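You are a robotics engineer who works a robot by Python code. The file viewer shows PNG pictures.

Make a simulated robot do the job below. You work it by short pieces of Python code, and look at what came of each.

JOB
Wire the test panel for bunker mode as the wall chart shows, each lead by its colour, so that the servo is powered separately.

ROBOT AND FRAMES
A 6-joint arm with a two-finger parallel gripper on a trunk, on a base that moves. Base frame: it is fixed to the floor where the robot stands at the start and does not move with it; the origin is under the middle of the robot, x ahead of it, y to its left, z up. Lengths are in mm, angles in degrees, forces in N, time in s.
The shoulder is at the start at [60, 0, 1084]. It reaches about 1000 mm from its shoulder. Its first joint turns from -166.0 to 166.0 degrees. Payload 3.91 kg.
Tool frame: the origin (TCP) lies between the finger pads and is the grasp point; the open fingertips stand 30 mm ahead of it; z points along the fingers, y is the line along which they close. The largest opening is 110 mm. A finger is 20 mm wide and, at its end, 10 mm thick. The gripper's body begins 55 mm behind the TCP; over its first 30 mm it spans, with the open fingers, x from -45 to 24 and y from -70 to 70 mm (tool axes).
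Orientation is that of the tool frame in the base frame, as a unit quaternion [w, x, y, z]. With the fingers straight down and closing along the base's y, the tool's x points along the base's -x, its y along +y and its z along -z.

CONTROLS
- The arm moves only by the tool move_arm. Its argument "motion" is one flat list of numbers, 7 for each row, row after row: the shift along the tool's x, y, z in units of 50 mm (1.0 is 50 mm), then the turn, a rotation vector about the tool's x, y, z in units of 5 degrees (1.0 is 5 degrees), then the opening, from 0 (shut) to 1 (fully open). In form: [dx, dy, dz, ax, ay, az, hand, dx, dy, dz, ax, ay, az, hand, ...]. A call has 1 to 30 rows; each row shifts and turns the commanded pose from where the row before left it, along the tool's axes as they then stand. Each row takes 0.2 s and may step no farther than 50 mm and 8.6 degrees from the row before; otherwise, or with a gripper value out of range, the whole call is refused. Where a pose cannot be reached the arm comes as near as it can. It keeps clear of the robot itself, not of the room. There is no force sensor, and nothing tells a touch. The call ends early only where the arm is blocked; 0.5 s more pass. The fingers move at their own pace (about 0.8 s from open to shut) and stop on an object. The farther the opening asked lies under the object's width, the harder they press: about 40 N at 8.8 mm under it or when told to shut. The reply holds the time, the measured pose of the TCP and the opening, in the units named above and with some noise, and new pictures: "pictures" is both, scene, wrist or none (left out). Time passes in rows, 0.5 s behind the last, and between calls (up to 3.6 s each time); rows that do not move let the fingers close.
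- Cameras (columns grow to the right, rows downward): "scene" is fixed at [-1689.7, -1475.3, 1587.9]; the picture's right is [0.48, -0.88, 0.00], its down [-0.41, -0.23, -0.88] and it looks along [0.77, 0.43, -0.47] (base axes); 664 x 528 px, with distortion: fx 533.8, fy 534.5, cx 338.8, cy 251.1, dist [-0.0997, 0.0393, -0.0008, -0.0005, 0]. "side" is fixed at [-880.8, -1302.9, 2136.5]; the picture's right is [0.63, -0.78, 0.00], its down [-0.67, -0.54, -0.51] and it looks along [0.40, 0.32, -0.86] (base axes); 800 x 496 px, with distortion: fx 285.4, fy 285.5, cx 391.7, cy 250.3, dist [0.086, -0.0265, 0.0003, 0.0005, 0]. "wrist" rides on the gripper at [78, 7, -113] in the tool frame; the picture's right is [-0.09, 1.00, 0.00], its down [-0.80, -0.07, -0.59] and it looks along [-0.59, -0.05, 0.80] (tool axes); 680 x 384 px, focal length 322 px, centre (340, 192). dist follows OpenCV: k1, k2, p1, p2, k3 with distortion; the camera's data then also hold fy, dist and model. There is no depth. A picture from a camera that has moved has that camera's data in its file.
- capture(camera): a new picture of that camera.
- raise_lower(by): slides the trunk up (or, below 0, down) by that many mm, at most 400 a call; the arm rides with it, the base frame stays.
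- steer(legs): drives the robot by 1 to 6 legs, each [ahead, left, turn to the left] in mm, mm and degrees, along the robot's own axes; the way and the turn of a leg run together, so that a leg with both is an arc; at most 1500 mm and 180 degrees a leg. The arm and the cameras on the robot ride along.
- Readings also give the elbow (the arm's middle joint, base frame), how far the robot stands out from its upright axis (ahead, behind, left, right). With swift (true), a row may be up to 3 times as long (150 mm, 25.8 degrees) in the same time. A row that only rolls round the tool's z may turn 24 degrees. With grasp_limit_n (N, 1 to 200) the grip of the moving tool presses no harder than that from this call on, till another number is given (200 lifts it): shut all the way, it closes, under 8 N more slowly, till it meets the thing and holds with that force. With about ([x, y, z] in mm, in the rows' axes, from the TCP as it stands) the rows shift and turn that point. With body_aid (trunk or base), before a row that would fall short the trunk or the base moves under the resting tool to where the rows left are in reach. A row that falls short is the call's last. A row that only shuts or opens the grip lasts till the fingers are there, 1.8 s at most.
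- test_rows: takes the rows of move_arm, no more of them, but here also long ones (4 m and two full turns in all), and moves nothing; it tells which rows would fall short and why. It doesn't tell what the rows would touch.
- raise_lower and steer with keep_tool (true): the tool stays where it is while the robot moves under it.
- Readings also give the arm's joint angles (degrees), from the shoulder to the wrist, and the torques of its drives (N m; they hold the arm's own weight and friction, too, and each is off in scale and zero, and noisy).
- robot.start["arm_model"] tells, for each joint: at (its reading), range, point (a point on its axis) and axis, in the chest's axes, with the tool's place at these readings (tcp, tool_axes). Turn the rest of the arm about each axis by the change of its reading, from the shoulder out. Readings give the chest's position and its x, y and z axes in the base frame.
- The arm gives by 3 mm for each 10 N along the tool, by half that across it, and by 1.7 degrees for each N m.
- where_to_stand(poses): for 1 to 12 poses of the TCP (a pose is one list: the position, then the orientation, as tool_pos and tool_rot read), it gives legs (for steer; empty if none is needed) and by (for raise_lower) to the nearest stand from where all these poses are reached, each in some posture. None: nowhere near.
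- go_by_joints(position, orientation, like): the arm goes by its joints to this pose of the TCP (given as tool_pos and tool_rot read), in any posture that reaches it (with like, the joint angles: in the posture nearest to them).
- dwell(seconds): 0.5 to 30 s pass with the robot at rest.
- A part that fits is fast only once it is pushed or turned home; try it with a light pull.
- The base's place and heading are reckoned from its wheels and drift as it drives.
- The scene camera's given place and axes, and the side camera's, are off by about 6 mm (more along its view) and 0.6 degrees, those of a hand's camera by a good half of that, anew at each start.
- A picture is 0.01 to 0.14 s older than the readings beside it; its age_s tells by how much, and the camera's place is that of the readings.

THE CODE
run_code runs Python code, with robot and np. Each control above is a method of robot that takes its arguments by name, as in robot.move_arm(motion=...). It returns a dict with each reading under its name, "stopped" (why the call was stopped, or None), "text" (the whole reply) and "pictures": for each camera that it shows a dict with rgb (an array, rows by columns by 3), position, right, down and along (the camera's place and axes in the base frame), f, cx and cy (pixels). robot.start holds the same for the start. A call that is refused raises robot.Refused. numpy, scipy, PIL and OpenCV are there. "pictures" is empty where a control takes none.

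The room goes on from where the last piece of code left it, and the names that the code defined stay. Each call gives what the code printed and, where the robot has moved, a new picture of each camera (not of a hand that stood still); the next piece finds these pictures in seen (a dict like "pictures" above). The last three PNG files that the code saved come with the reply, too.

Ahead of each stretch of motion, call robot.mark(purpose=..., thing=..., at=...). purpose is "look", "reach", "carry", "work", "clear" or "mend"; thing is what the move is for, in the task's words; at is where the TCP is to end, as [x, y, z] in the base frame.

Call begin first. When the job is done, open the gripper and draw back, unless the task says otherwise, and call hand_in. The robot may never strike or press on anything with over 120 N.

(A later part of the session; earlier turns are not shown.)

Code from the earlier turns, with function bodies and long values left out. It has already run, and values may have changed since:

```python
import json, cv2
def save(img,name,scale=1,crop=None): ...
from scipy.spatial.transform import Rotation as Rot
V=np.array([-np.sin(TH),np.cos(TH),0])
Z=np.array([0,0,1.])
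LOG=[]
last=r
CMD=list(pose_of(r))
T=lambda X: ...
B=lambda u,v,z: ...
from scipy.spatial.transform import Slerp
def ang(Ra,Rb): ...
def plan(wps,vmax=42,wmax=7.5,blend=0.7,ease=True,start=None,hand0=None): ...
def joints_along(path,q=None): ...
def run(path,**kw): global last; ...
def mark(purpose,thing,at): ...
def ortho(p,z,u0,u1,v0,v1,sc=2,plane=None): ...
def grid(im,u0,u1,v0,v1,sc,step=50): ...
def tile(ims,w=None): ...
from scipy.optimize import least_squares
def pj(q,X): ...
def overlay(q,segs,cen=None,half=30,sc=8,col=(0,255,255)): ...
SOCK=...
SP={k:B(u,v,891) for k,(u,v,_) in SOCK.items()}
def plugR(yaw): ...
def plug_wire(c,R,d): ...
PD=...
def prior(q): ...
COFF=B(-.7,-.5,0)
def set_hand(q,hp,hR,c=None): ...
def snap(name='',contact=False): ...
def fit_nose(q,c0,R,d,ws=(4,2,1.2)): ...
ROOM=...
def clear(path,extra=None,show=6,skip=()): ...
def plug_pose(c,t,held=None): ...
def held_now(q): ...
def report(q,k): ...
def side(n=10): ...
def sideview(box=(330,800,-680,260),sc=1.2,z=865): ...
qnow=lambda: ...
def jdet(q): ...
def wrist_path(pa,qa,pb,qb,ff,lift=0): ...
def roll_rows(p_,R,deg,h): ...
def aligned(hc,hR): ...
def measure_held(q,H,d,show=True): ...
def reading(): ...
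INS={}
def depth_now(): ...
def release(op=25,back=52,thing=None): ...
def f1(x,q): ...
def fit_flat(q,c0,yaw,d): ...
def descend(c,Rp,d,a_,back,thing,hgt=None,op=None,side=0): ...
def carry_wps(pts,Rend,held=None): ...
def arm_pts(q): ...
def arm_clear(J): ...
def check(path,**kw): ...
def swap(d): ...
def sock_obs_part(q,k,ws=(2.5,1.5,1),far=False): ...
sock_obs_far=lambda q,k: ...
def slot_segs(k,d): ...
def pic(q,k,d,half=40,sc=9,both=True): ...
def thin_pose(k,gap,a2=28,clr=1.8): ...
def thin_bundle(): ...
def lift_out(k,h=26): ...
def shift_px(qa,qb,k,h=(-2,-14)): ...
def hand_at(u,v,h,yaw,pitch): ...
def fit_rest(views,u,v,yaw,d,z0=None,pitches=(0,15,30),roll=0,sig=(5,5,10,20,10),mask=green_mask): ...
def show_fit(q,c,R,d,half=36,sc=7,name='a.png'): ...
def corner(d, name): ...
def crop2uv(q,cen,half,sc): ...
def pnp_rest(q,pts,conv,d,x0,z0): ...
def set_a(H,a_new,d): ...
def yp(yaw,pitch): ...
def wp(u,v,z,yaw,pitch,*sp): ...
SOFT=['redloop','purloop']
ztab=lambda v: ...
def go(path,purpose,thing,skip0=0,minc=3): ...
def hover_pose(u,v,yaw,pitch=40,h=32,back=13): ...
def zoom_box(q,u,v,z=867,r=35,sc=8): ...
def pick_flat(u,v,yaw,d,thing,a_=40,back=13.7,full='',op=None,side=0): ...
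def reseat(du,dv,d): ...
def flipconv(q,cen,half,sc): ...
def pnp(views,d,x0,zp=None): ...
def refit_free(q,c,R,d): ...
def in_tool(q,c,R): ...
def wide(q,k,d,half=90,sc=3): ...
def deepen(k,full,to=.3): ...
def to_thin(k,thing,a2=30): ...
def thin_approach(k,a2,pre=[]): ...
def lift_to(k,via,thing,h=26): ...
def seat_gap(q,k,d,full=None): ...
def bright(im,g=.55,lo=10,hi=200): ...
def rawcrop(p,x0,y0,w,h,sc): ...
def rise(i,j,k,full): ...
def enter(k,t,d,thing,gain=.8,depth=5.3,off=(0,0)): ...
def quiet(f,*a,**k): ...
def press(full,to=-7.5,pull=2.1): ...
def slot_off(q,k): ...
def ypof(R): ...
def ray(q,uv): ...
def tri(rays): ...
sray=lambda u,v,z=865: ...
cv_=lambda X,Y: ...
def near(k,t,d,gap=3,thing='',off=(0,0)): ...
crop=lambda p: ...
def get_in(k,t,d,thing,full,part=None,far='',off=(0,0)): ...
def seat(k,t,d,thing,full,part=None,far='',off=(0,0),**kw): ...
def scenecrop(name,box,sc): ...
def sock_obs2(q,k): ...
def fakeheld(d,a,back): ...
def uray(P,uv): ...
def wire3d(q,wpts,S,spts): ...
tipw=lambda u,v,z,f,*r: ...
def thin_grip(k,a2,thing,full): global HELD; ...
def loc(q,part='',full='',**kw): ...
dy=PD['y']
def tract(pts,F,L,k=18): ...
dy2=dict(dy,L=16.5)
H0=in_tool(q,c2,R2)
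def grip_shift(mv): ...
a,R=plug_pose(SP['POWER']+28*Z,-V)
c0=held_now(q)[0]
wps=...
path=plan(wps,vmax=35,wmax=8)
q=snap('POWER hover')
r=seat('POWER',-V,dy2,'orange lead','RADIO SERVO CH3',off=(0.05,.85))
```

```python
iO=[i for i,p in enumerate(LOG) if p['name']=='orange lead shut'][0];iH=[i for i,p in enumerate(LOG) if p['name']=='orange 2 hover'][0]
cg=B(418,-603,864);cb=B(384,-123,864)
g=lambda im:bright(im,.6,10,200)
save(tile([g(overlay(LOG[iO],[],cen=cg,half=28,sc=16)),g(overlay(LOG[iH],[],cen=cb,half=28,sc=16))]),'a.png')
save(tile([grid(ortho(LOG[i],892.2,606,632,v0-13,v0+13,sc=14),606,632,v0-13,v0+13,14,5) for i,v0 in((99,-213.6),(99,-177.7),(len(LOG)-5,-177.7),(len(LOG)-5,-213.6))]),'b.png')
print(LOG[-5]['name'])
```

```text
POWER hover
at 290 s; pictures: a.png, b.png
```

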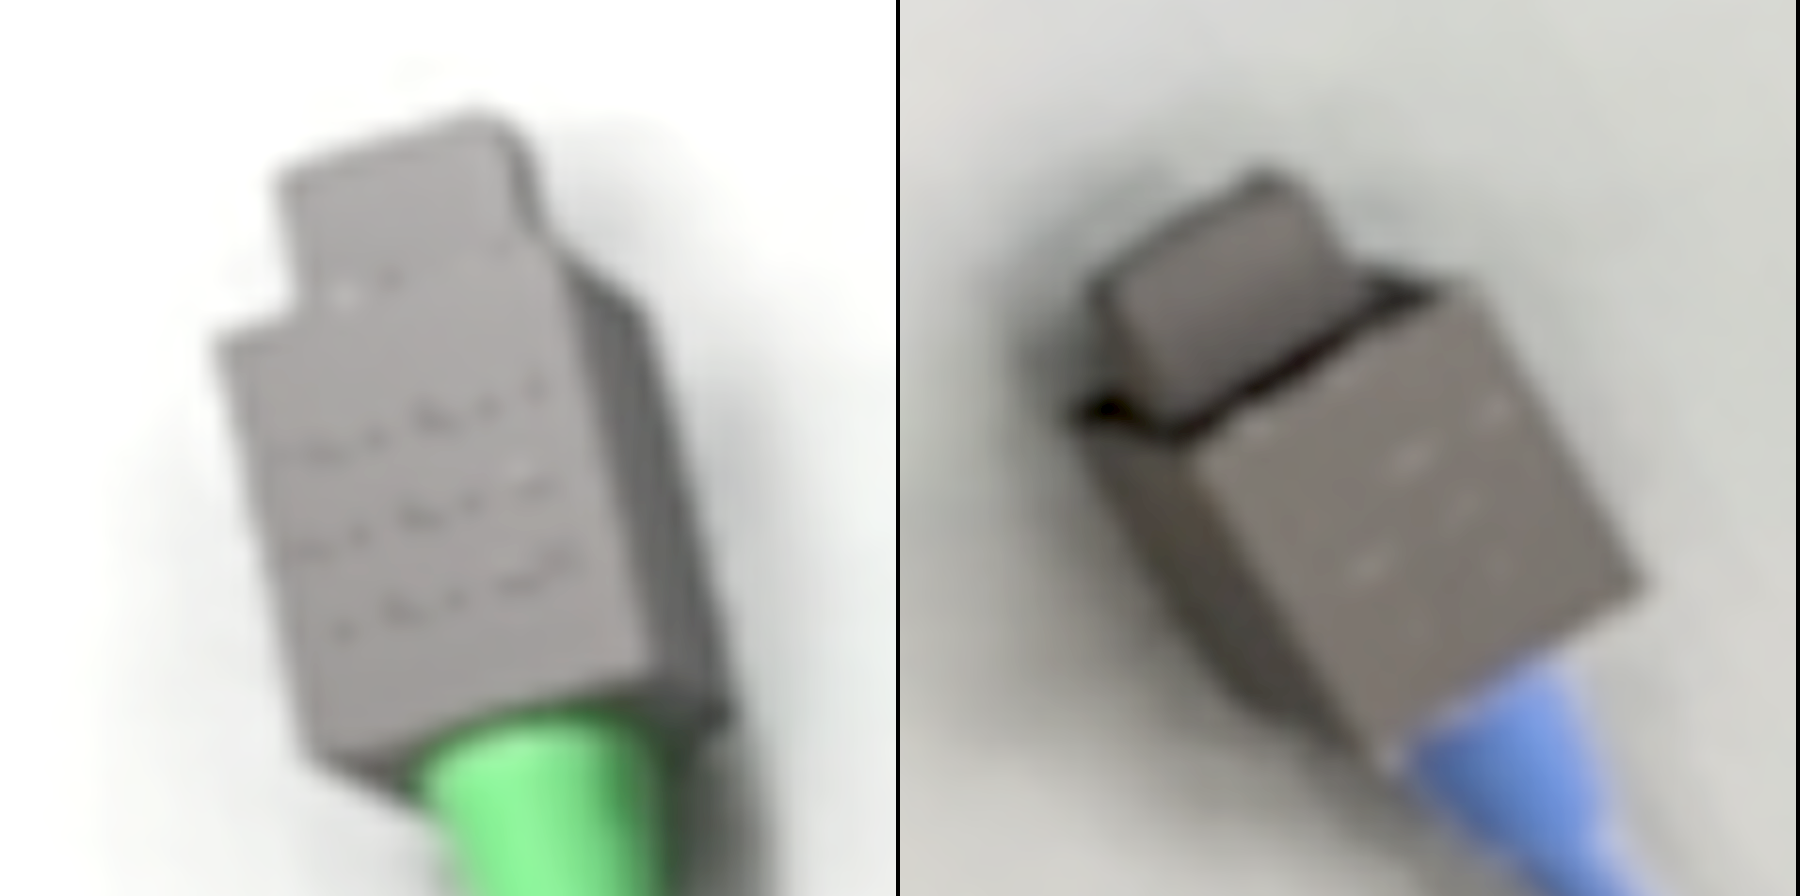

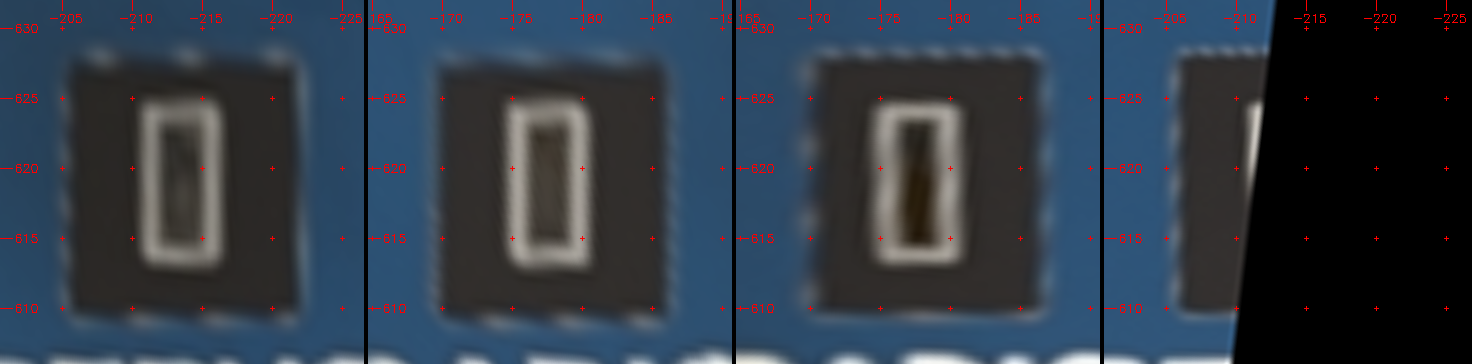

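```python
cvg=crop2uv(LOG[iO],cg,28,16);cvb=crop2uv(LOG[iH],cb,28,16)
pg_=dict(nflt=(279,176),nfrt=(492,113),nfrb=(527,148),bflt=(216,340),bfrt=(560,250),bfrb=(644,306),brlt=(309,760),brrt=(650,668),brrb=(733,720))
pb_=dict(nflt=(208,290),nfrt=(392,182),bflt=(290,452),bfrt=(573,280),bflb=(168,418),brlt=(485,778),brrt=(748,585),brlb=(335,705))
def res(x):
    d=dict(zip('W L Tk w l t'.split(),x[6:]));r=[]
    for q_,P,cv__,y in((LOG[iO],pg_,cvg,x[:3]),(LOG[iH],pb_,cvb,x[3:6])):
        c=B(y[0],y[1],ztab(y[1])+.2+d['Tk']/2);R=plugR(y[2]);r.append((pj(q_,c+np.array([corner(d,k) for k in P])@R.T)-np.array([cv__(*v) for v in P.values()])).ravel())
    return np.concatenate(r+[[(x[11]-3)/1]])
o=least_squares(res,[412.6,-603,180,384,-130,-90,12,15.5,8,8.3,6.5,3.3]);print(o.x.round(2),np.abs(o.fun).max().round(2))
dk=dict(zip('W L Tk w l t'.split(),o.x[6:].round(1).tolist()));print(dk);xG,xB=o.x[:3],o.x[3:6]
def ring_obs(q,k,r=5):
    u,v,z=T(SP[k]);sc=8;n=int((8+r)*sc);im=ortho(q,z+.4,u-n/sc,u+n/sc,v-n/sc,v+n/sc,sc=sc).astype(np.float32).min(2)
    a=(np.arange(15*sc+1)-7.5*sc)/sc;b=(np.arange(11*sc+1)-5.5*sc)/sc;A,Bb=np.meshgrid(a,b,indexing='ij')
    t=((abs(A)<5.7)&(abs(Bb)<2.8)&~((abs(A)<4.4)&(abs(Bb)<1.55))).astype(np.float32);t=cv2.GaussianBlur(t,(0,0),2.5)
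    m=cv2.matchTemplate(im,t,cv2.TM_CCOEFF_NORMED);i,j=np.unravel_index(m[1:-1,1:-1].argmax(),m[1:-1,1:-1].shape);i+=1;j+=1
    sub=lambda y:(y[0]-y[2])/(2*(y[0]-2*y[1]+y[2]))
    du=n/sc-(i+sub(m[i-1:i+2,j])+7.5*sc)/sc;dv=n/sc-(j+sub(m[i,j-1:j+2])+5.5*sc)/sc
    return du,dv,float(m[i,j])
for i,ks in((99,'SERVO RADIO'),(len(LOG)-5,'RADIO CH1 CH2 CH3'),(80,'SERVO RADIO SIG CH3'),(95,'SERVO RADIO SIG CH3')):
    for k in ks.split(): print(i,k,np.round(ring_obs(LOG[i],k),2))
```

```text
[ 412.73 -603.1   179.63  384.79 -128.48  -88.95   11.61   15.11    7.28    7.57    6.11    2.48] 1.45
{'W': 11.6, 'L': 15.1, 'Tk': 7.3, 'w': 7.6, 'l': 6.1, 't': 2.5}
99 SERVO [-0.03  0.07  0.98]
99 RADIO [0.06 0.12 0.98]
143 RADIO [0.08 0.04 0.96]
143 CH1 [ 0.18 -0.    0.71]
143 CH2 [0.04 0.2  0.87]
143 CH3 [ 0.23 -0.05  0.96]
80 SERVO [ 0.08 -0.06  0.88]
80 RADIO [0.1  0.09 0.73]
80 SIG [0.   0.43 0.96]
80 CH3 [0.3  0.21 0.68]
95 SERVO [ 0.09 -0.07  0.78]
95 RADIO [ 0.13 -0.18  0.65]
95 SIG [-0.05  0.52  0.88]
95 CH3 [ 0.22 -0.05  0.63]
at 290 s; pictures: none, as the robot has not moved
```

```python
dk=dict(W=11.8,L=15.3,Tk=7.4,w=7.9,l=6.2,t=2.7);PD['k']=dk
SP['SIG']=SP['SIG']+B(-.1,.4,0);SP['CH3']=SP['CH3']+B(.12,0,0)
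_so2=sock_obs2
def sock_obs2(q,k):
    if SOCK[k][2]!='k': return _so2(q,k)
    du,dv,s=ring_obs(q,k)
    if s<.6: print('weak ring',k,s)
    return pj(q,SP[k]+B(du-.1,dv-.05,0))[0],None,s
for p in r: set_hand(p,*prior(p));quiet(loc,p,full='RADIO SERVO CH3');report(p,'POWER')
ROOM['oraloop']=(552,640,-146,-25,800,1020);SOFT.append('oraloop')
a0=INS['pc']+INS['home']*Z;Rr=INS['Rc'];w1=a0-48*Rr[:,2]
ph,Rh=hover_pose(384.8,-128.5,-89,40)
sl=Slerp([0,1],Rot.from_matrix([Rr,Rh]));print(ang(Rr,Rh))
wps=[(w1,Rr,None,.8),(B(545,-215,980),sl(.15).as_matrix(),None),(B(430,-170,975),sl(.65).as_matrix(),None),(ph+B(0,-3,22),sl(.97).as_matrix(),22/110),(ph,Rh,None,.6)]
path=plan(wps,start=(a0,Rr),hand0=24/110,wmax=8);ok,cl=check(path,skip=SOFT);print(clear(path[3:],skip=[k for k in ROOM if k not in SOFT],show=4));print(joints_along(path).round()[::2]);assert ok and cl>5
w1,Rr=release(op=24,back=48);path=plan(wps,wmax=8)
mark('clear','orange lead',path[3][0]);run(path[:4]);mark('reach','blue lead',ph);run(path[4:])
q=snap('blue R hover');save(zoom_box(q,385,-122,866.5),'a.png')
```

```text
plug-sock [-0.13  0.1   0.49] cmd-hand [ 1.37  2.53 -6.78] tilt [ 0.93 -0.33  0.08] torq [-1.21, -27.76, 0.58, -4.81, -0.35, 0.77, -0.05]
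plug-sock [-0.08  0.06  0.53] cmd-hand [1.16 1.98 2.52] tilt [-0.19  0.02  0.02] torq [-1.21, -27.76, 0.58, -4.81, -0.35, 0.77, -0.05]
91.20516384365601
15 rows; nan 0 end q [-51.  50. 114. -34.  63. -11.] margin [113.  66.  32. 118.  48.  50.] forearm: wall 67, above 1015 -27
  clear [(14.6, 'finger', 'ctrl', 0), (19.9, 'finger', 'recv', 0), (31.4, 'finger', 'table', 14), (35.6, 'finger', 'board', 0)]
[(17.9, 'body', 'oraloop', 3), (41.7, 'finger', 'oraloop', 1), (45.1, 'back', 'pinloop', 0), (46.1, 'body', 'pinloop', 0)]
[[   6.   52.   77.   46.   66. -122.]
 [   8.   44.   83.   38.   64. -119.]
 [   2.   35.   96.   25.   53. -108.]
 [  -9.   30.  106.    6.   43.  -85.]
 [ -22.   29.  116.  -17.   41.  -56.]
 [ -35.   33.  120.  -31.   48.  -31.]
 [ -47.   42.  117.  -34.   59.  -16.]
 [ -51.   50.  114.  -34.   63.  -11.]]
t 291.1 at [ 619.42 -163.26  922.9 ] err [-0.43  0.28 -0.34] deg 0.39 open 24.4 stopped None q [   5.4   52.8   77.4   46.4   64.  -122.3] chestz 1085.6
t 292.9 at [ 545.9  -213.53  978.1 ] err [-3.88 -3.15  1.05] deg 0.30 open 24.4 stopped None q [   6.2   38.6   90.5   32.4   58.8 -116. ] chestz 1085.3
t 296.2 at [ 382.9  -100.33  915.7 ] err [-2.08 -1.87 -2.44] deg 0.25 open 22.3 stopped None q [-51.   50.1 115.1 -34.2  61.8 -10.6] chestz 1086.4
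at 296 s; pictures: scene, wrist, side, a.png
```

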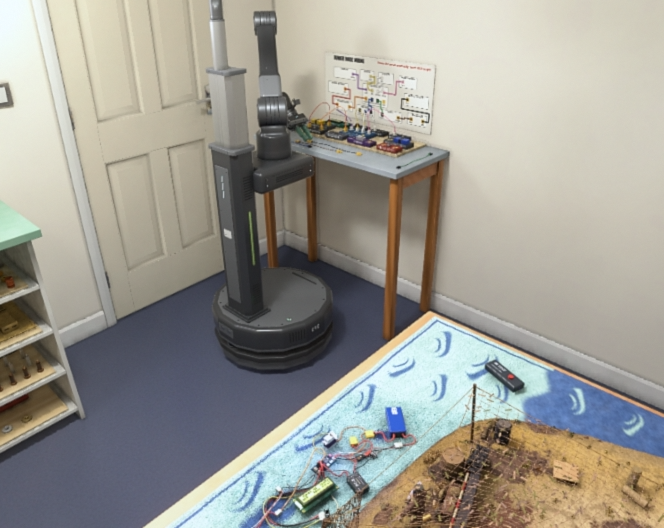

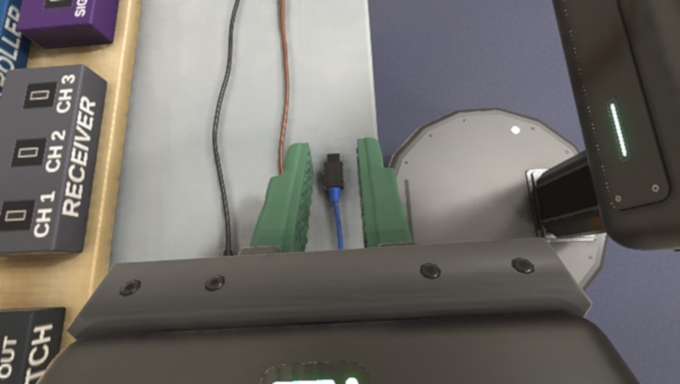

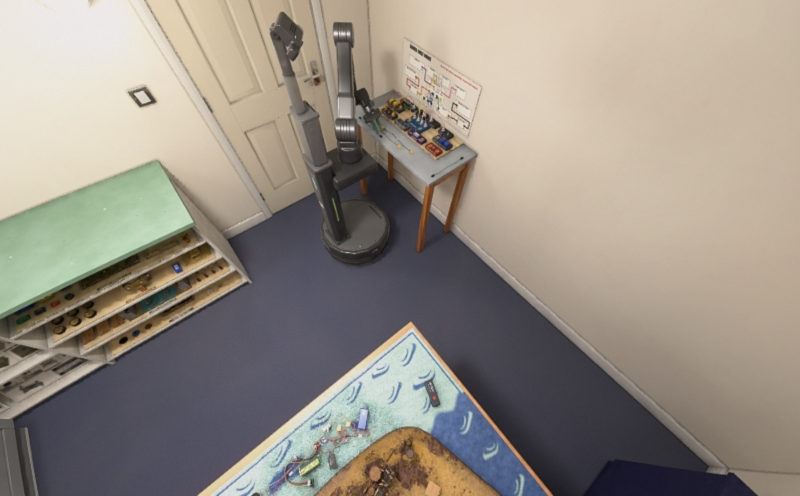

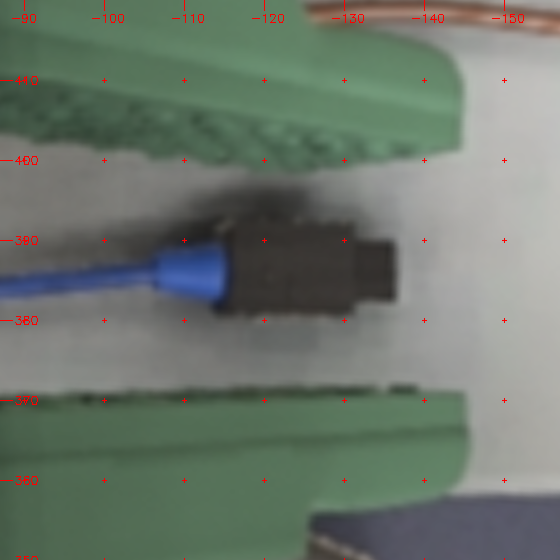

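```python
loc(q,full='CH1 CH2 CH3',keep=True)
c,Rp=fit_flat(q,B(385.8,-130.5,ztab(-130)+dk['Tk']/2),-90,dk)
save(tile([bright(overlay(q,S_,cen=c-5*Rp[:,0],half=26,sc=14),.6,10,200) for S_ in([],plug_wire(c,Rp,dk))]),'a.png')
```

```text
loc res {'CH1': [0.1, 0.1], 'CH2': [0.0, -0.1], 'CH3': [-0.1, -0.0]} shift [-0.94  0.21 -0.43]
flat [ 385.44 -130.37  -90.65] 0.19
at 296 s; pictures: a.png
```

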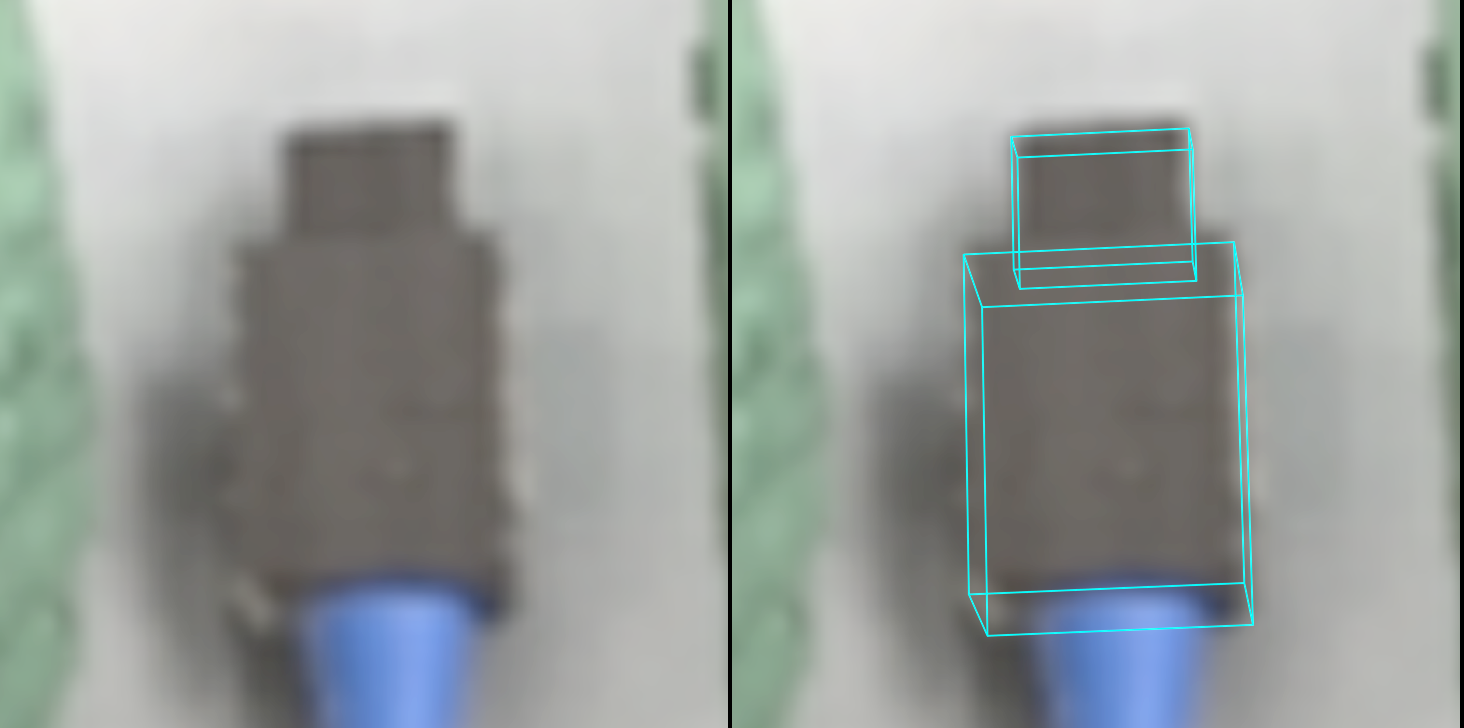

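```python
HELD=pick_flat(385.4,-130.7,-90.5,dk,'blue lead',a_=40,back=13.5,full='CH2 CH3')
save(bright(rawcrop(LOG[-1],305,122,60,76,12)[::-1,::-1],.6,10,200),'b.png')
```

```text
flat [ 385.44 -130.37  -90.66] 0.19
  clear [(0.1, 'finger', 'table', 0), (27.9, 'body', 'table', 0), (44.9, 'back', 'table', 0)]
t 297.6 at [385.65 -99.79 885.9 ] err [-1.96 -0.39 -2.03] deg 0.30 open 20.1 stopped None q [-50.   54.7 113.7 -34.9  59.2  -8.1] chestz 1086.4
code165:17: RuntimeWarning: invalid value encountered in scalar divide
  sub=lambda y:(y[0]-y[2])/(2*(y[0]-2*y[1]+y[2]))
weak ring CH2 0.0
weak ring CH3 0.0
Traceback (most recent call last):
  File "code75", line 7, in pick_flat
    if full: loc(q,full=full)
             ~~~^^^^^^^^^^^^^
  File "code138", line 5, in loc
    return _loc0(q,part=' '.join(dict.fromkeys(part.split()+pp)),full=' '.join(t for t in ts if not t.endswith('/p')),**kw)
  File "code124", line 14, in loc
    r=locate(q,obs,sp)
  File "code32", line 10, in locate
    o=least_squares(res,np.zeros(6),loss='soft_l1');res(o.x);return o.fun[:-6]*.2
ValueError: Residuals are not finite in the initial point.
at 298 s; pictures: scene, wrist, side
```

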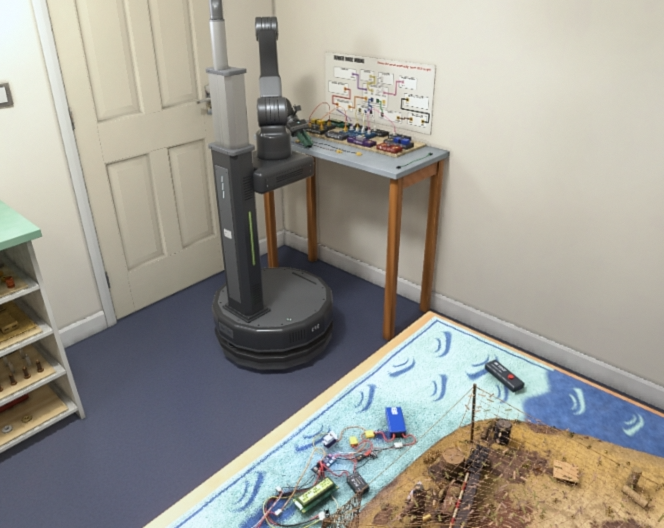

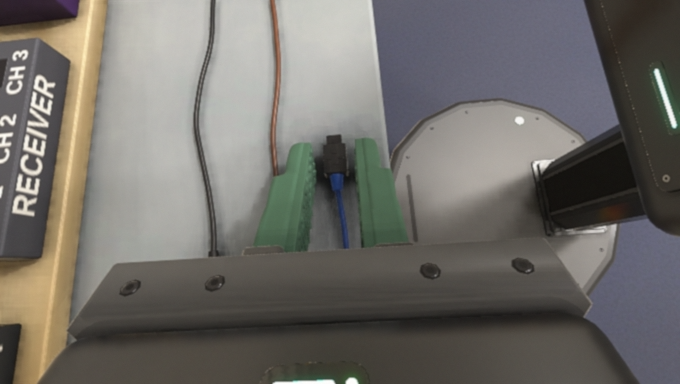

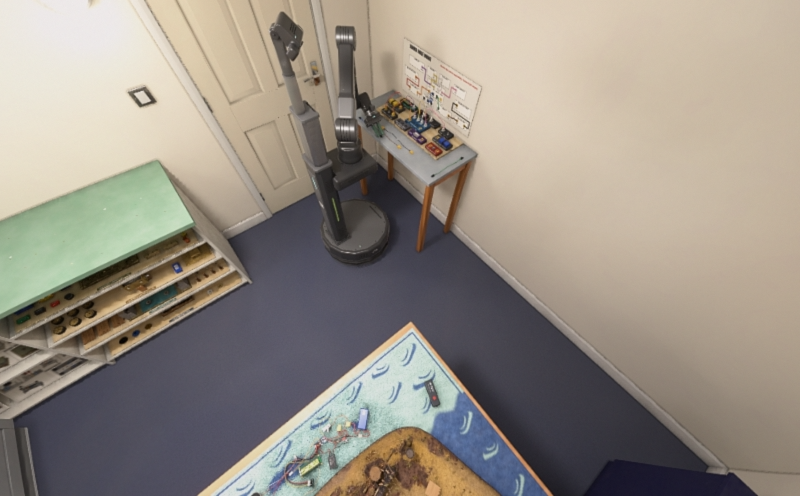

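```python
q=LOG[-1];set_hand(q,*prior(q))
c,Rp=fit_flat(q,c,-90.5,dk);c=fit_nose(q,c,Rp,dk,(3,1.5,1));H0=in_tool(q,c,Rp)
save(tile([bright(overlay(q,S_,cen=c-5*Rp[:,0],half=30,sc=13),.6,10,200) for S_ in([],plug_wire(c,Rp,dk))]),'a.png')
```

```text
flat [ 385.81 -130.43  -90.6 ] 0.12
nose [0.07 0.01 7.99] e 0.05 rear [-0.89]
in tool [ 1.08 -0.04 39.24] skew [-0.19  0.   -0.  ] clear 1.3 apex [ 385.94 -116.3   860.34]
at 298 s; pictures: a.png
```

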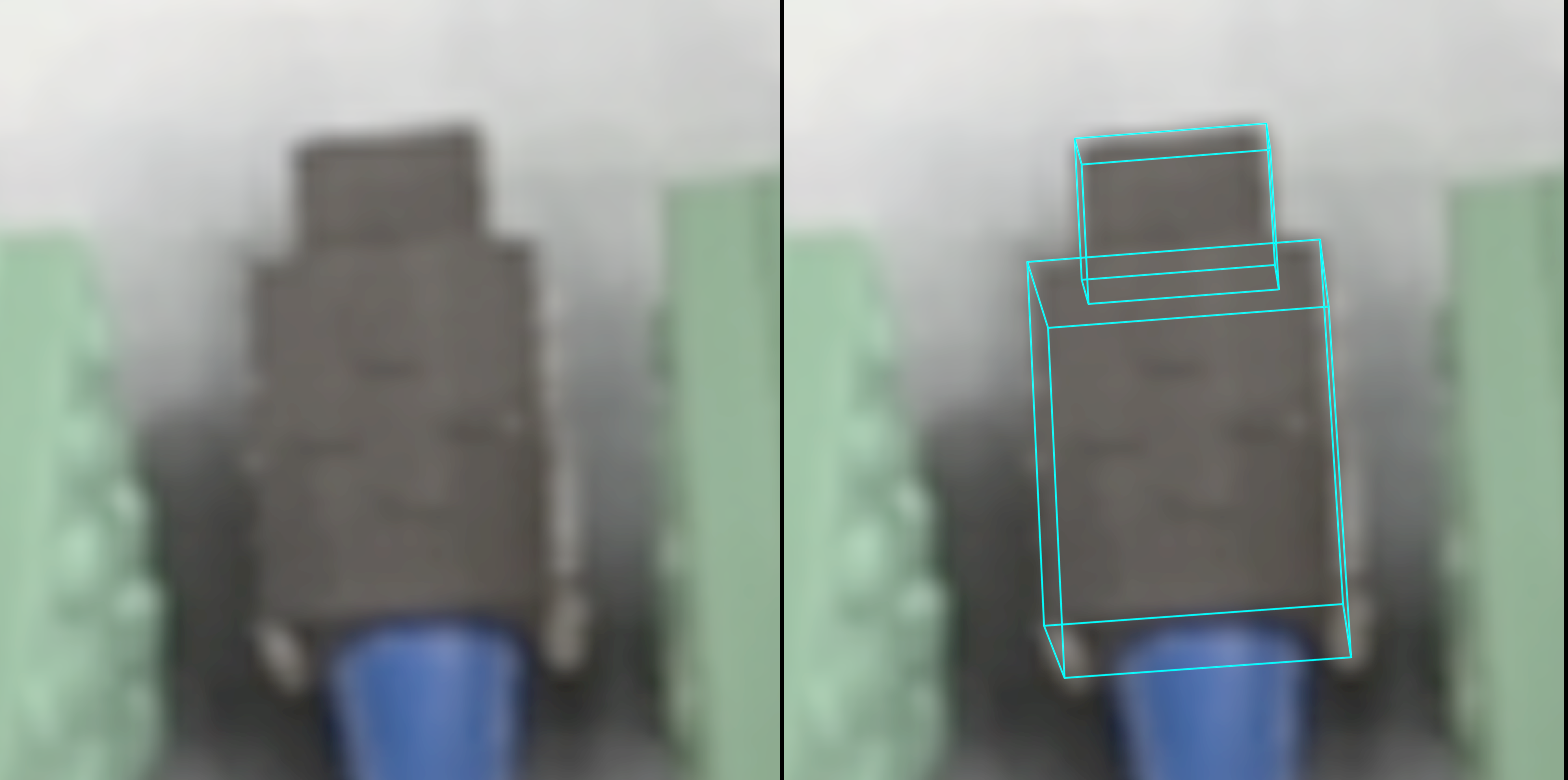

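```python
mv=Rp[:,0]*.5;grip_shift(mv);q=snap('blue R shut');HELD=measure_held(q,(H0[0]-q['hR'].T@mv,H0[1]),dk)
assert 9.5<last['opening']<11
a,R=plug_pose(SP['CH2']+25*Z,-V);c0=held_now(q)[0]
wps=carry_wps([(c0+B(0,-3,25),0,.7),(B(410,-150,930),.25),(B(490,-160,938),.7),(B(545,-146,926),.98)],R)+[(a-COFF,R,None,.5)]
path=plan(wps,vmax=35,wmax=8);go(path,'carry','blue lead',1)
q=snap('CH2 hover');loc(q,full='CH2 CH3 CH1');report(q,'CH2');print(ring_obs(q,'CH2'));save(wide(q,'CH2',dk,70,5),'b.png');save(sideview(),'c.png')
```

```text
t 299.2 at [ 385.86 -100.25  885.9 ] err [-1.75 -0.35 -2.03] deg 0.32 open 10.8 stopped None q [-49.9  54.8 113.7 -34.9  59.3  -8.2] chestz 1086.4
nose [0.01 0.26 7.86] e 0.06 rear [-0.75]
held [ 0.77 -0.36 38.86] a=40.0 finger clearance 0.9
14 rows; nan 0 end q [   6.   46.   88.   47.   61. -125.] margin [116.  69.  34. 117.  54.  47.] forearm: wall 128, above 1015 -19
  clear [(25.6, 'finger', 'recv', 13), (29.4, 'finger', 'table', 0), (36.5, 'finger', 'ctrl', 13)]
  soft [(-11.1, 'finger', 'oraloop', 13), (14.6, 'body', 'oraloop', 8), (36.6, 'body', 'purloop', 13)]
t 303.4 at [ 553.28 -162.73  945.4 ] err [-2.75 -0.86 -1.65] deg 0.10 open 10.7 stopped None q [   5.9   45.1   88.9   46.9   61.  -125.2] chestz 1084.4
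weak ring CH1 0.5204823017120361
weak ring CH1 0.5206213593482971
loc res {'CH2': [-0.1, -0.1], 'CH3': [-0.0, -0.0], 'CH1': [0.1, 0.4]} shift [-0.62 -0.16  0.54]
plug-sock [-1.63 -0.8  24.35] cmd-hand [2.32 1.3  0.65] tilt [ 0.01 -0.    0.02] torq [-0.71, -22.59, 1.04, -4.09, -0.22, 0.19, -0.14]
(np.float64(0.0716821663081646), np.float64(0.22292167507112026), 0.8674700260162354)
at 303 s; pictures: scene, wrist, side, a.png, b.png, c.png
```

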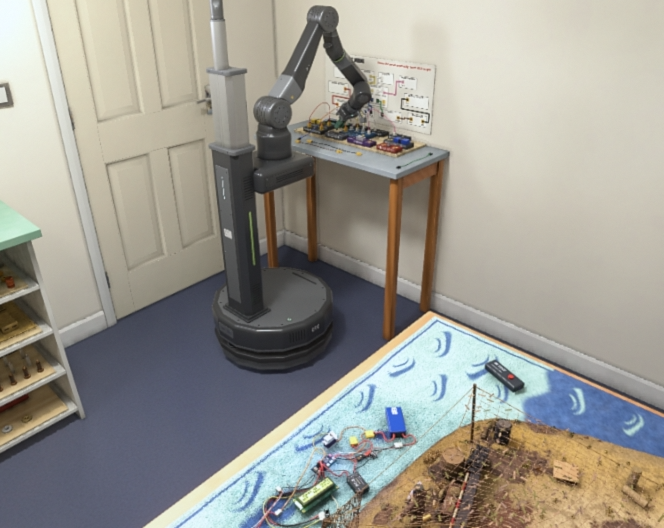

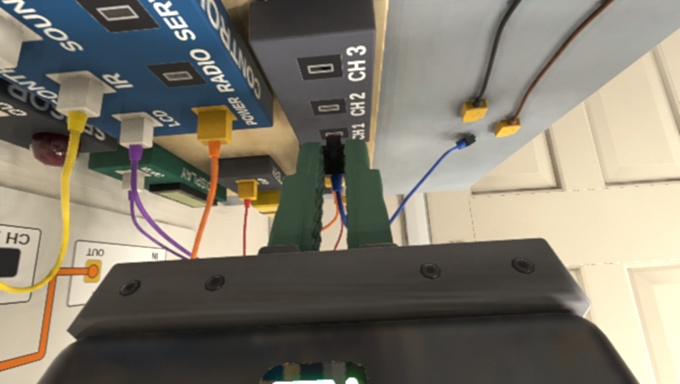

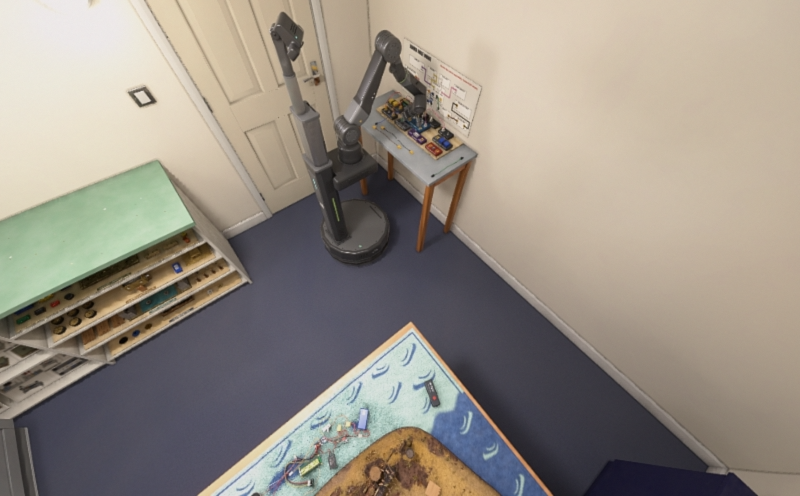

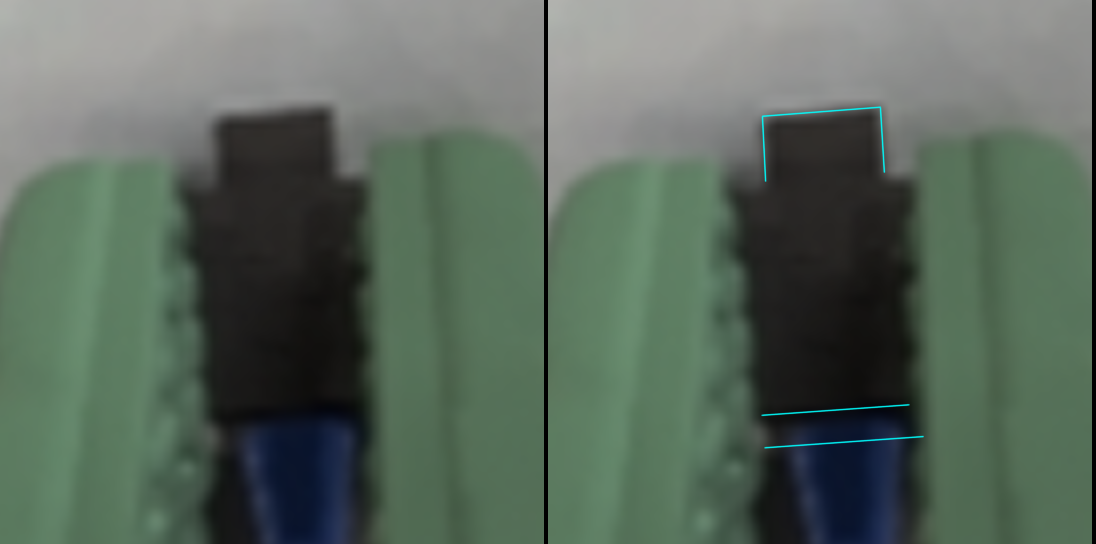

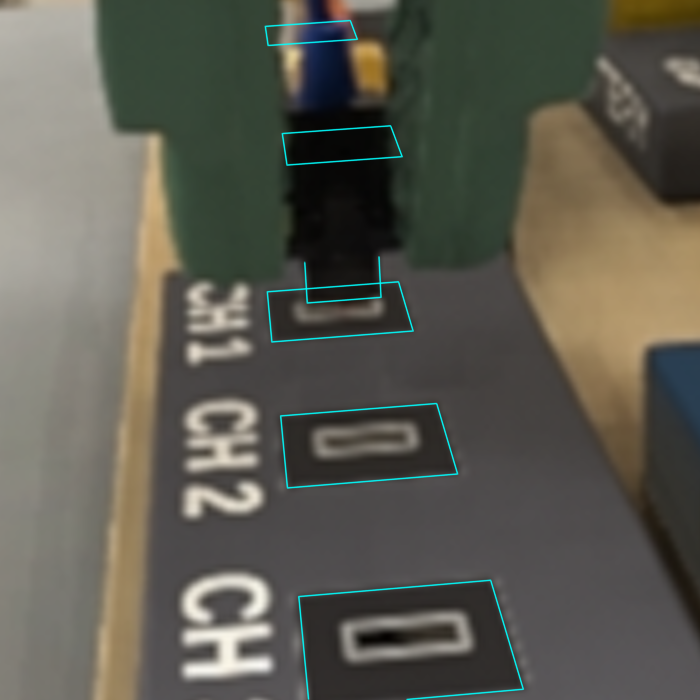

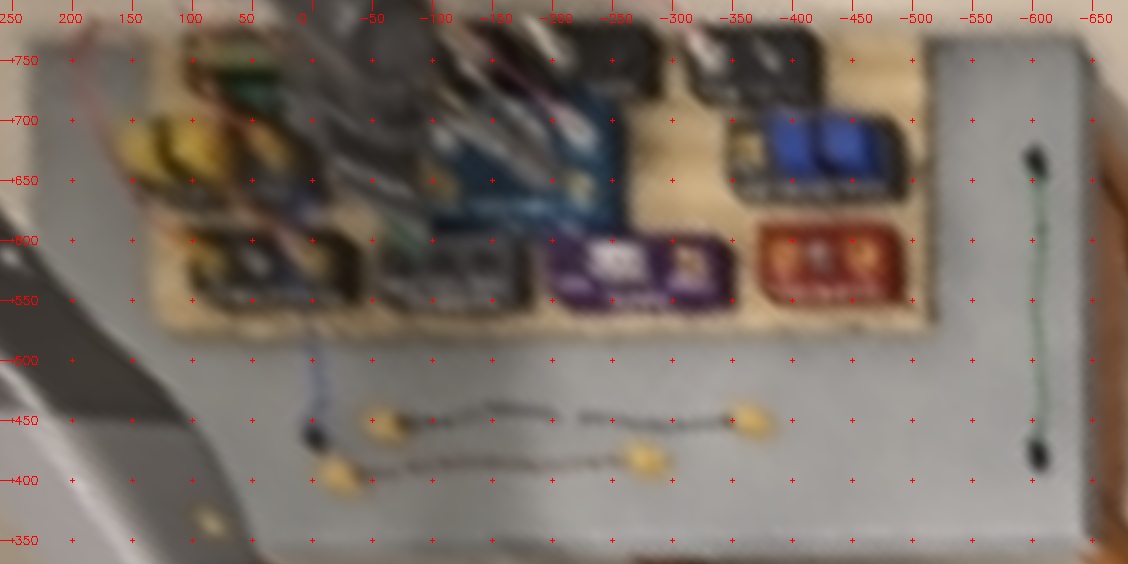

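```python
set_hand(q,*prior(q));loc(q,full='CH2 CH3 RADIO SERVO',keep=True);report(q,'CH2')
r=seat('CH2',-V,dk,'blue lead','CH3 RADIO SERVO',part='',off=(0.1,.75))
```

```text
loc res {'CH2': [0.0, 0.0], 'CH3': [0.0, 0.1], 'RADIO': [-0.1, -0.1], 'SERVO': [0.0, 0.0]} shift [-0.55  0.09  0.36]
plug-sock [-1.55 -0.58 24.15] cmd-hand [2.25 1.06 0.84] tilt [-0.04  0.02 -0.05] torq [-0.71, -22.59, 1.04, -4.09, -0.22, 0.19, -0.14]
t 304.2 at [ 554.85 -161.96  930.2 ] err [-2.3  -1.2  -0.99] deg 0.16 open 10.7 stopped None q [   5.8   47.1   88.7   47.7   59.8 -126.7] chestz 1084.4
loc res {'CH3': [0.1, 0.1], 'RADIO': [-0.1, -0.1], 'SERVO': [0.0, 0.0]} shift [-0.75 -0.3   0.08]
plug-sock [-0.52  0.28  8.49] cmd-hand [2.34 1.31 0.65] tilt [-0.07  0.06 -0.11] torq [-0.81, -22.8, 0.73, -3.67, -0.31, 0.19, -0.08]
t 305.7 at [ 556.06 -161.88  924.9 ] err [-1.58 -1.49  1.25] deg 0.40 open 10.7 stopped None q [   6.    48.1   88.4   48.3   59.7 -127.5] chestz 1084.4
   plug-sock [0.98 1.41 2.72] cmd 1.0 torq [ -0.2  -21.16  -3.57  -1.18  -0.7    0.01]
loc res {'CH3': [0.0, 0.0], 'RADIO': [-0.0, -0.1], 'SERVO': [0.0, 0.0]} shift [-0.77 -0.24 -0.61]
plug-sock [0.35 1.19 1.89] cmd-hand [ 1.92  1.   -0.12] tilt [ 0.35  0.12 -0.1 ] torq [-0.2, -21.16, 0.72, -3.57, -1.18, -0.7, 0.01]
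t 306.6 at [ 556.1  -162.49  920.9 ] err [-1.54 -2.1   5.75] deg 1.06 open 10.7 stopped None q [   6.3   48.8   88.1   49.    60.  -128.5] chestz 1085.7
plug-sock [ 0.25  1.17 -0.48] cmd-hand [ 2.09  1.39 -5.94] tilt [ 1.07 -0.06 -0.02] torq [1.16, -12.71, 0.86, -0.41, -2.7, -2.3, -0.08]
t 307.4 at [ 556.7  -161.53  922.1 ] err [-0.94 -1.14 -2.09] deg 0.24 open 10.7 stopped None q [   5.8   48.2   88.4   48.1   59.4 -127.4] chestz 1084.8
plug-sock [ 0.29  1.21 -0.27] cmd-hand [1.96 0.85 2.46] tilt [ 0.1   0.21 -0.13] torq [0.1, -25.12, 0.7, -4.41, -0.58, -0.01, -0.04]
rose by 0.21 hm -0.6
at 307 s; pictures: scene, wrist, side, a.png
```

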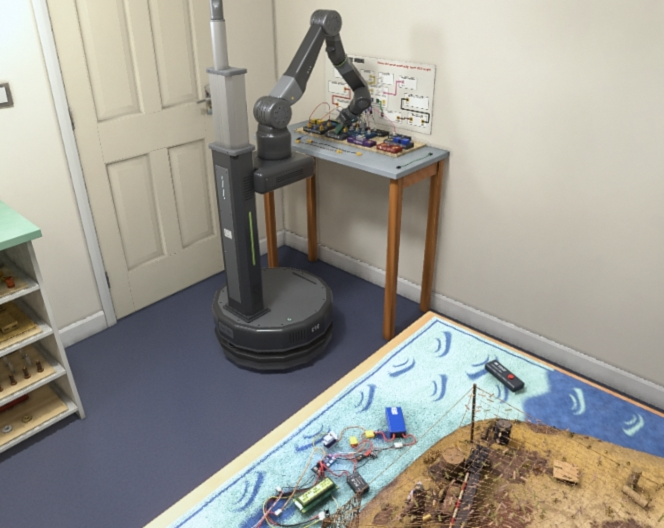

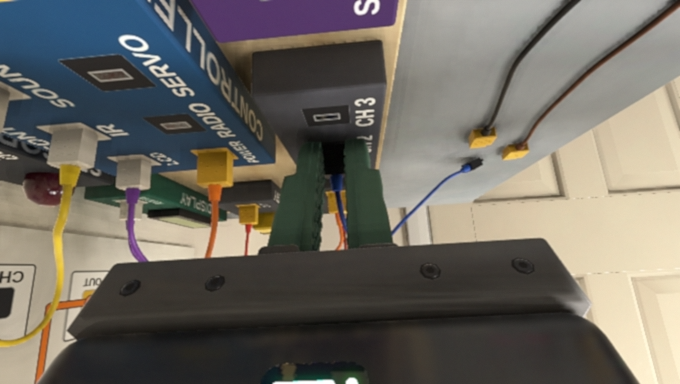

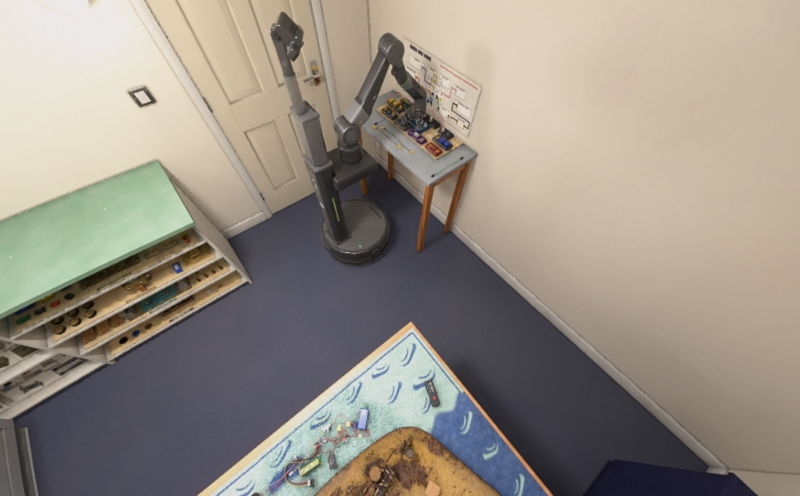

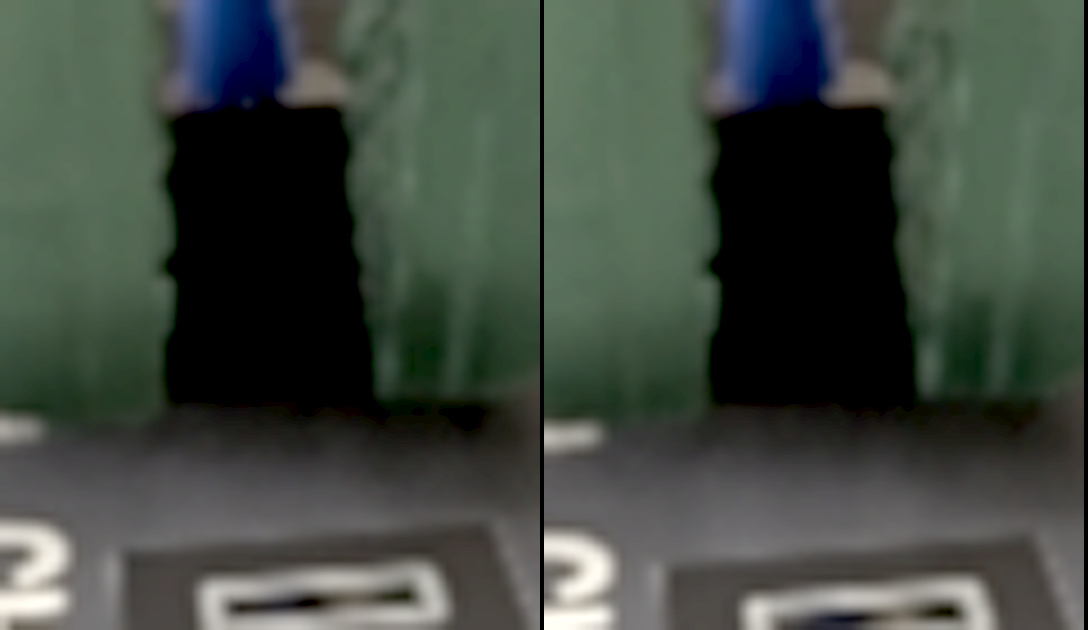

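```python
q=LOG[-1];save(sideview((370,580,-150,70),4),'a.png')
save(cv2.resize(bright(q['rgb'][120:250,380:540],.7,10,220),None,fx=7,fy=7,interpolation=cv2.INTER_CUBIC)[::-1,::-1],'b.png')
```

```text
at 307 s; pictures: a.png, b.png
```

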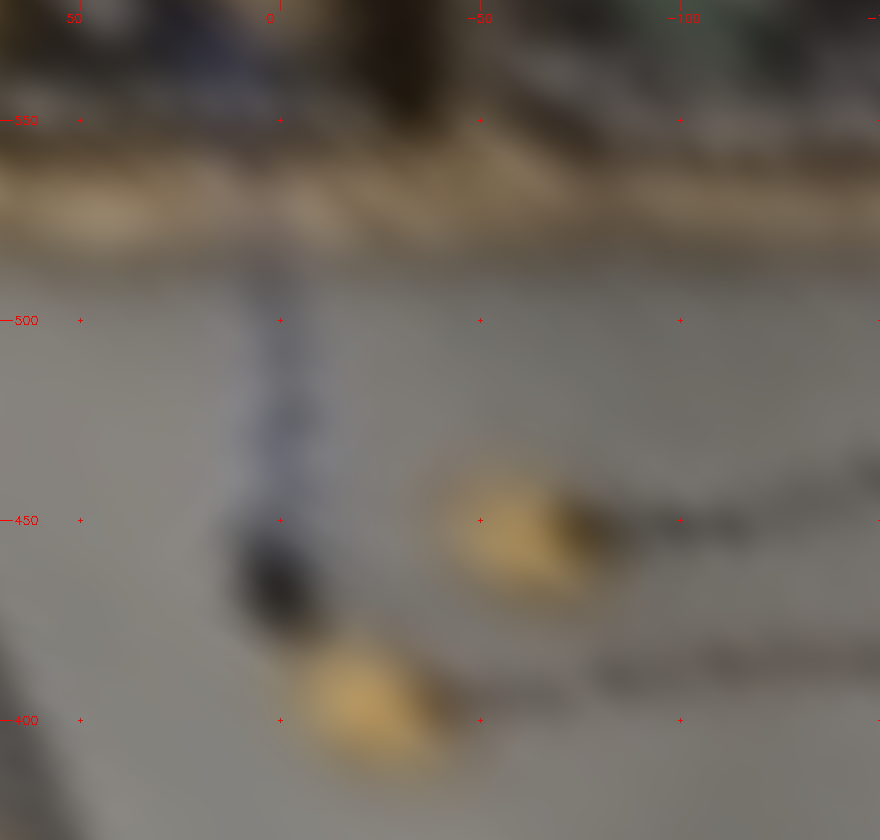

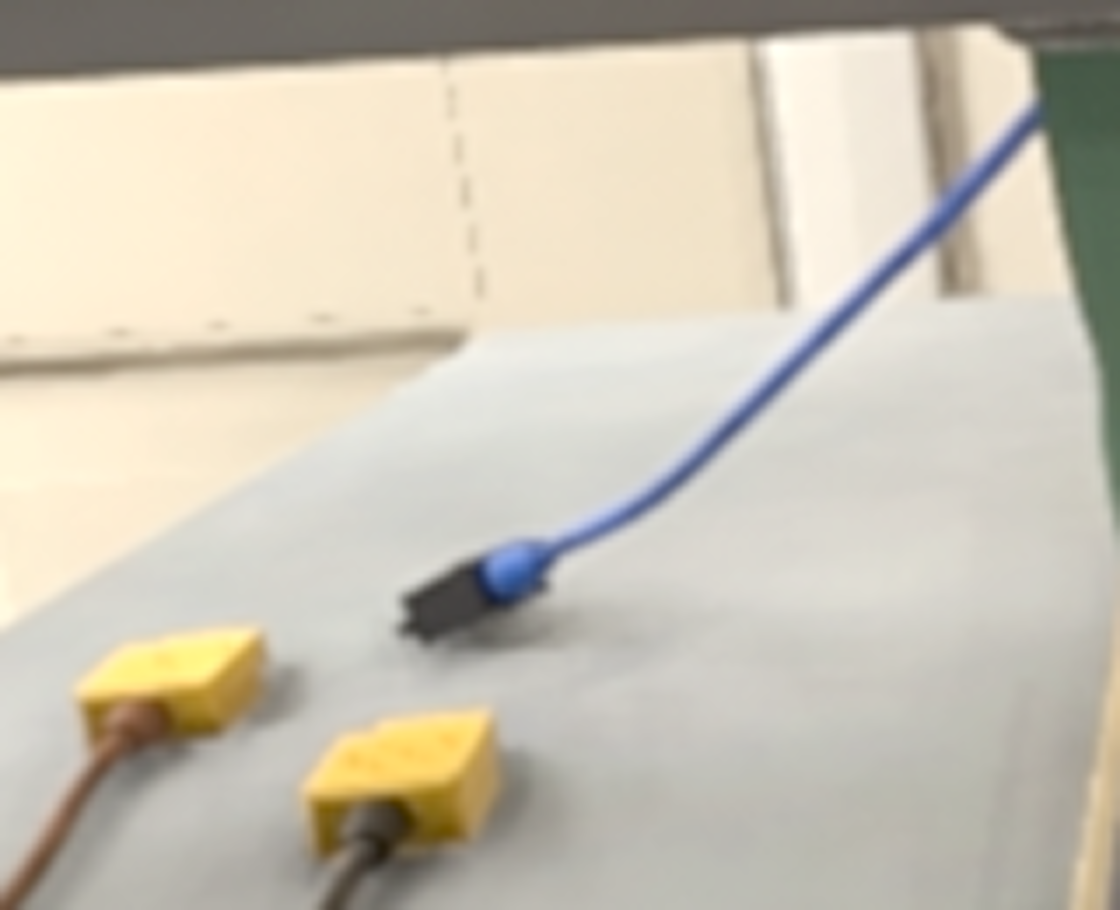

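```python
cv_=lambda X,Y:(380+(1119-X-3)/7,120+(909-Y-3)/7)
S=side();P=tri([ray(q,cv_(455,595)),sray(434,0)]);print(T(P[0]),P[1]);Pw=tri([ray(q,cv_(700,455)),sray(480,0)]);print(T(Pw[0]),Pw[1])
a0=INS['pc']+INS['home']*Z;Rr=INS['Rc'];w1=a0-46*Rr[:,2]
ph,Rh=hover_pose(427,4,134,60,h=38)
sl=Slerp([0,1],Rot.from_matrix([Rr,Rh]));print(ang(Rr,Rh))
wps=[(w1,Rr,None,.8),(B(490,-175,990),sl(.25).as_matrix(),None),(B(440,-70,985),sl(.75).as_matrix(),None),(ph+B(0,0,20),sl(.98).as_matrix(),24/110),(ph,Rh,None,.6)]
path=plan(wps,start=(a0,Rr),hand0=20/110,wmax=8.2);ok,cl=check(path,skip=SOFT);print(clear(path[3:],skip=[k for k in ROOM if k not in SOFT],show=4));print(joints_along(path).round()[::3]);assert ok and cl>5
w1,Rr=release(op=20,back=46);path=plan(wps,wmax=8.2)
mark('clear','blue lead',path[2][0]);run(path[:3]);mark('reach','blue lead',ph);run(path[3:])
q=snap('blue L hover');save(zoom_box(q,433,-2,866),'a.png')
```

```text
[432.59  -2.07 866.77] [0.0, 0.0]
[469.   -16.94 883.82] [3.8, 3.8]
144.31680362806273
21 rows; nan 0 end q [-24.  43.  96.  34.  57.  47.] margin [140.  71.  48. 117.  52.  46.] forearm: wall 125, above 1015 42
  clear [(13.4, 'finger', 'recv', 0), (24.5, 'finger', 'ctrl', 0), (34.4, 'finger', 'board', 0), (37.4, 'finger', 'table', 20)]
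[(-4.1, 'back', 'oraloop', 17), (10.7, 'back', 'redloop', 16), (11.6, 'body', 'redloop', 16), (11.8, 'body', 'oraloop', 17)]
[[   7.   47.   88.   47.   61. -126.]
 [   7.   39.   93.   43.   60. -108.]
 [   3.   32.  100.   38.   55.  -78.]
 [  -5.   30.  103.   33.   52.  -45.]
 [ -13.   30.  103.   29.   53.  -13.]
 [ -19.   32.  102.   29.   56.   16.]
 [ -23.   39.   98.   32.   58.   41.]]
t 308.2 at [ 557.4 -162.8  921.7] err [-0.23 -2.41 -0.39] deg 0.49 open 19.8 stopped None q [   5.7   48.2   88.4   47.7   59.1 -127.6] chestz 1085.1
t 309.3 at [ 542.22 -188.    964.  ] err [ 0.1  -1.68 -0.56] deg 0.21 open 19.8 stopped None q [   8.3   41.8   90.7   43.9   61.9 -117. ] chestz 1085.1
t 313.7 at [439.14 -11.98 926.3 ] err [-1.99 -2.57 -1.9 ] deg 0.38 open 23.9 stopped None q [-23.4  42.9  96.7  33.7  56.7  46.2] chestz 1085.0
at 314 s; pictures: scene, wrist, side, a.png
```

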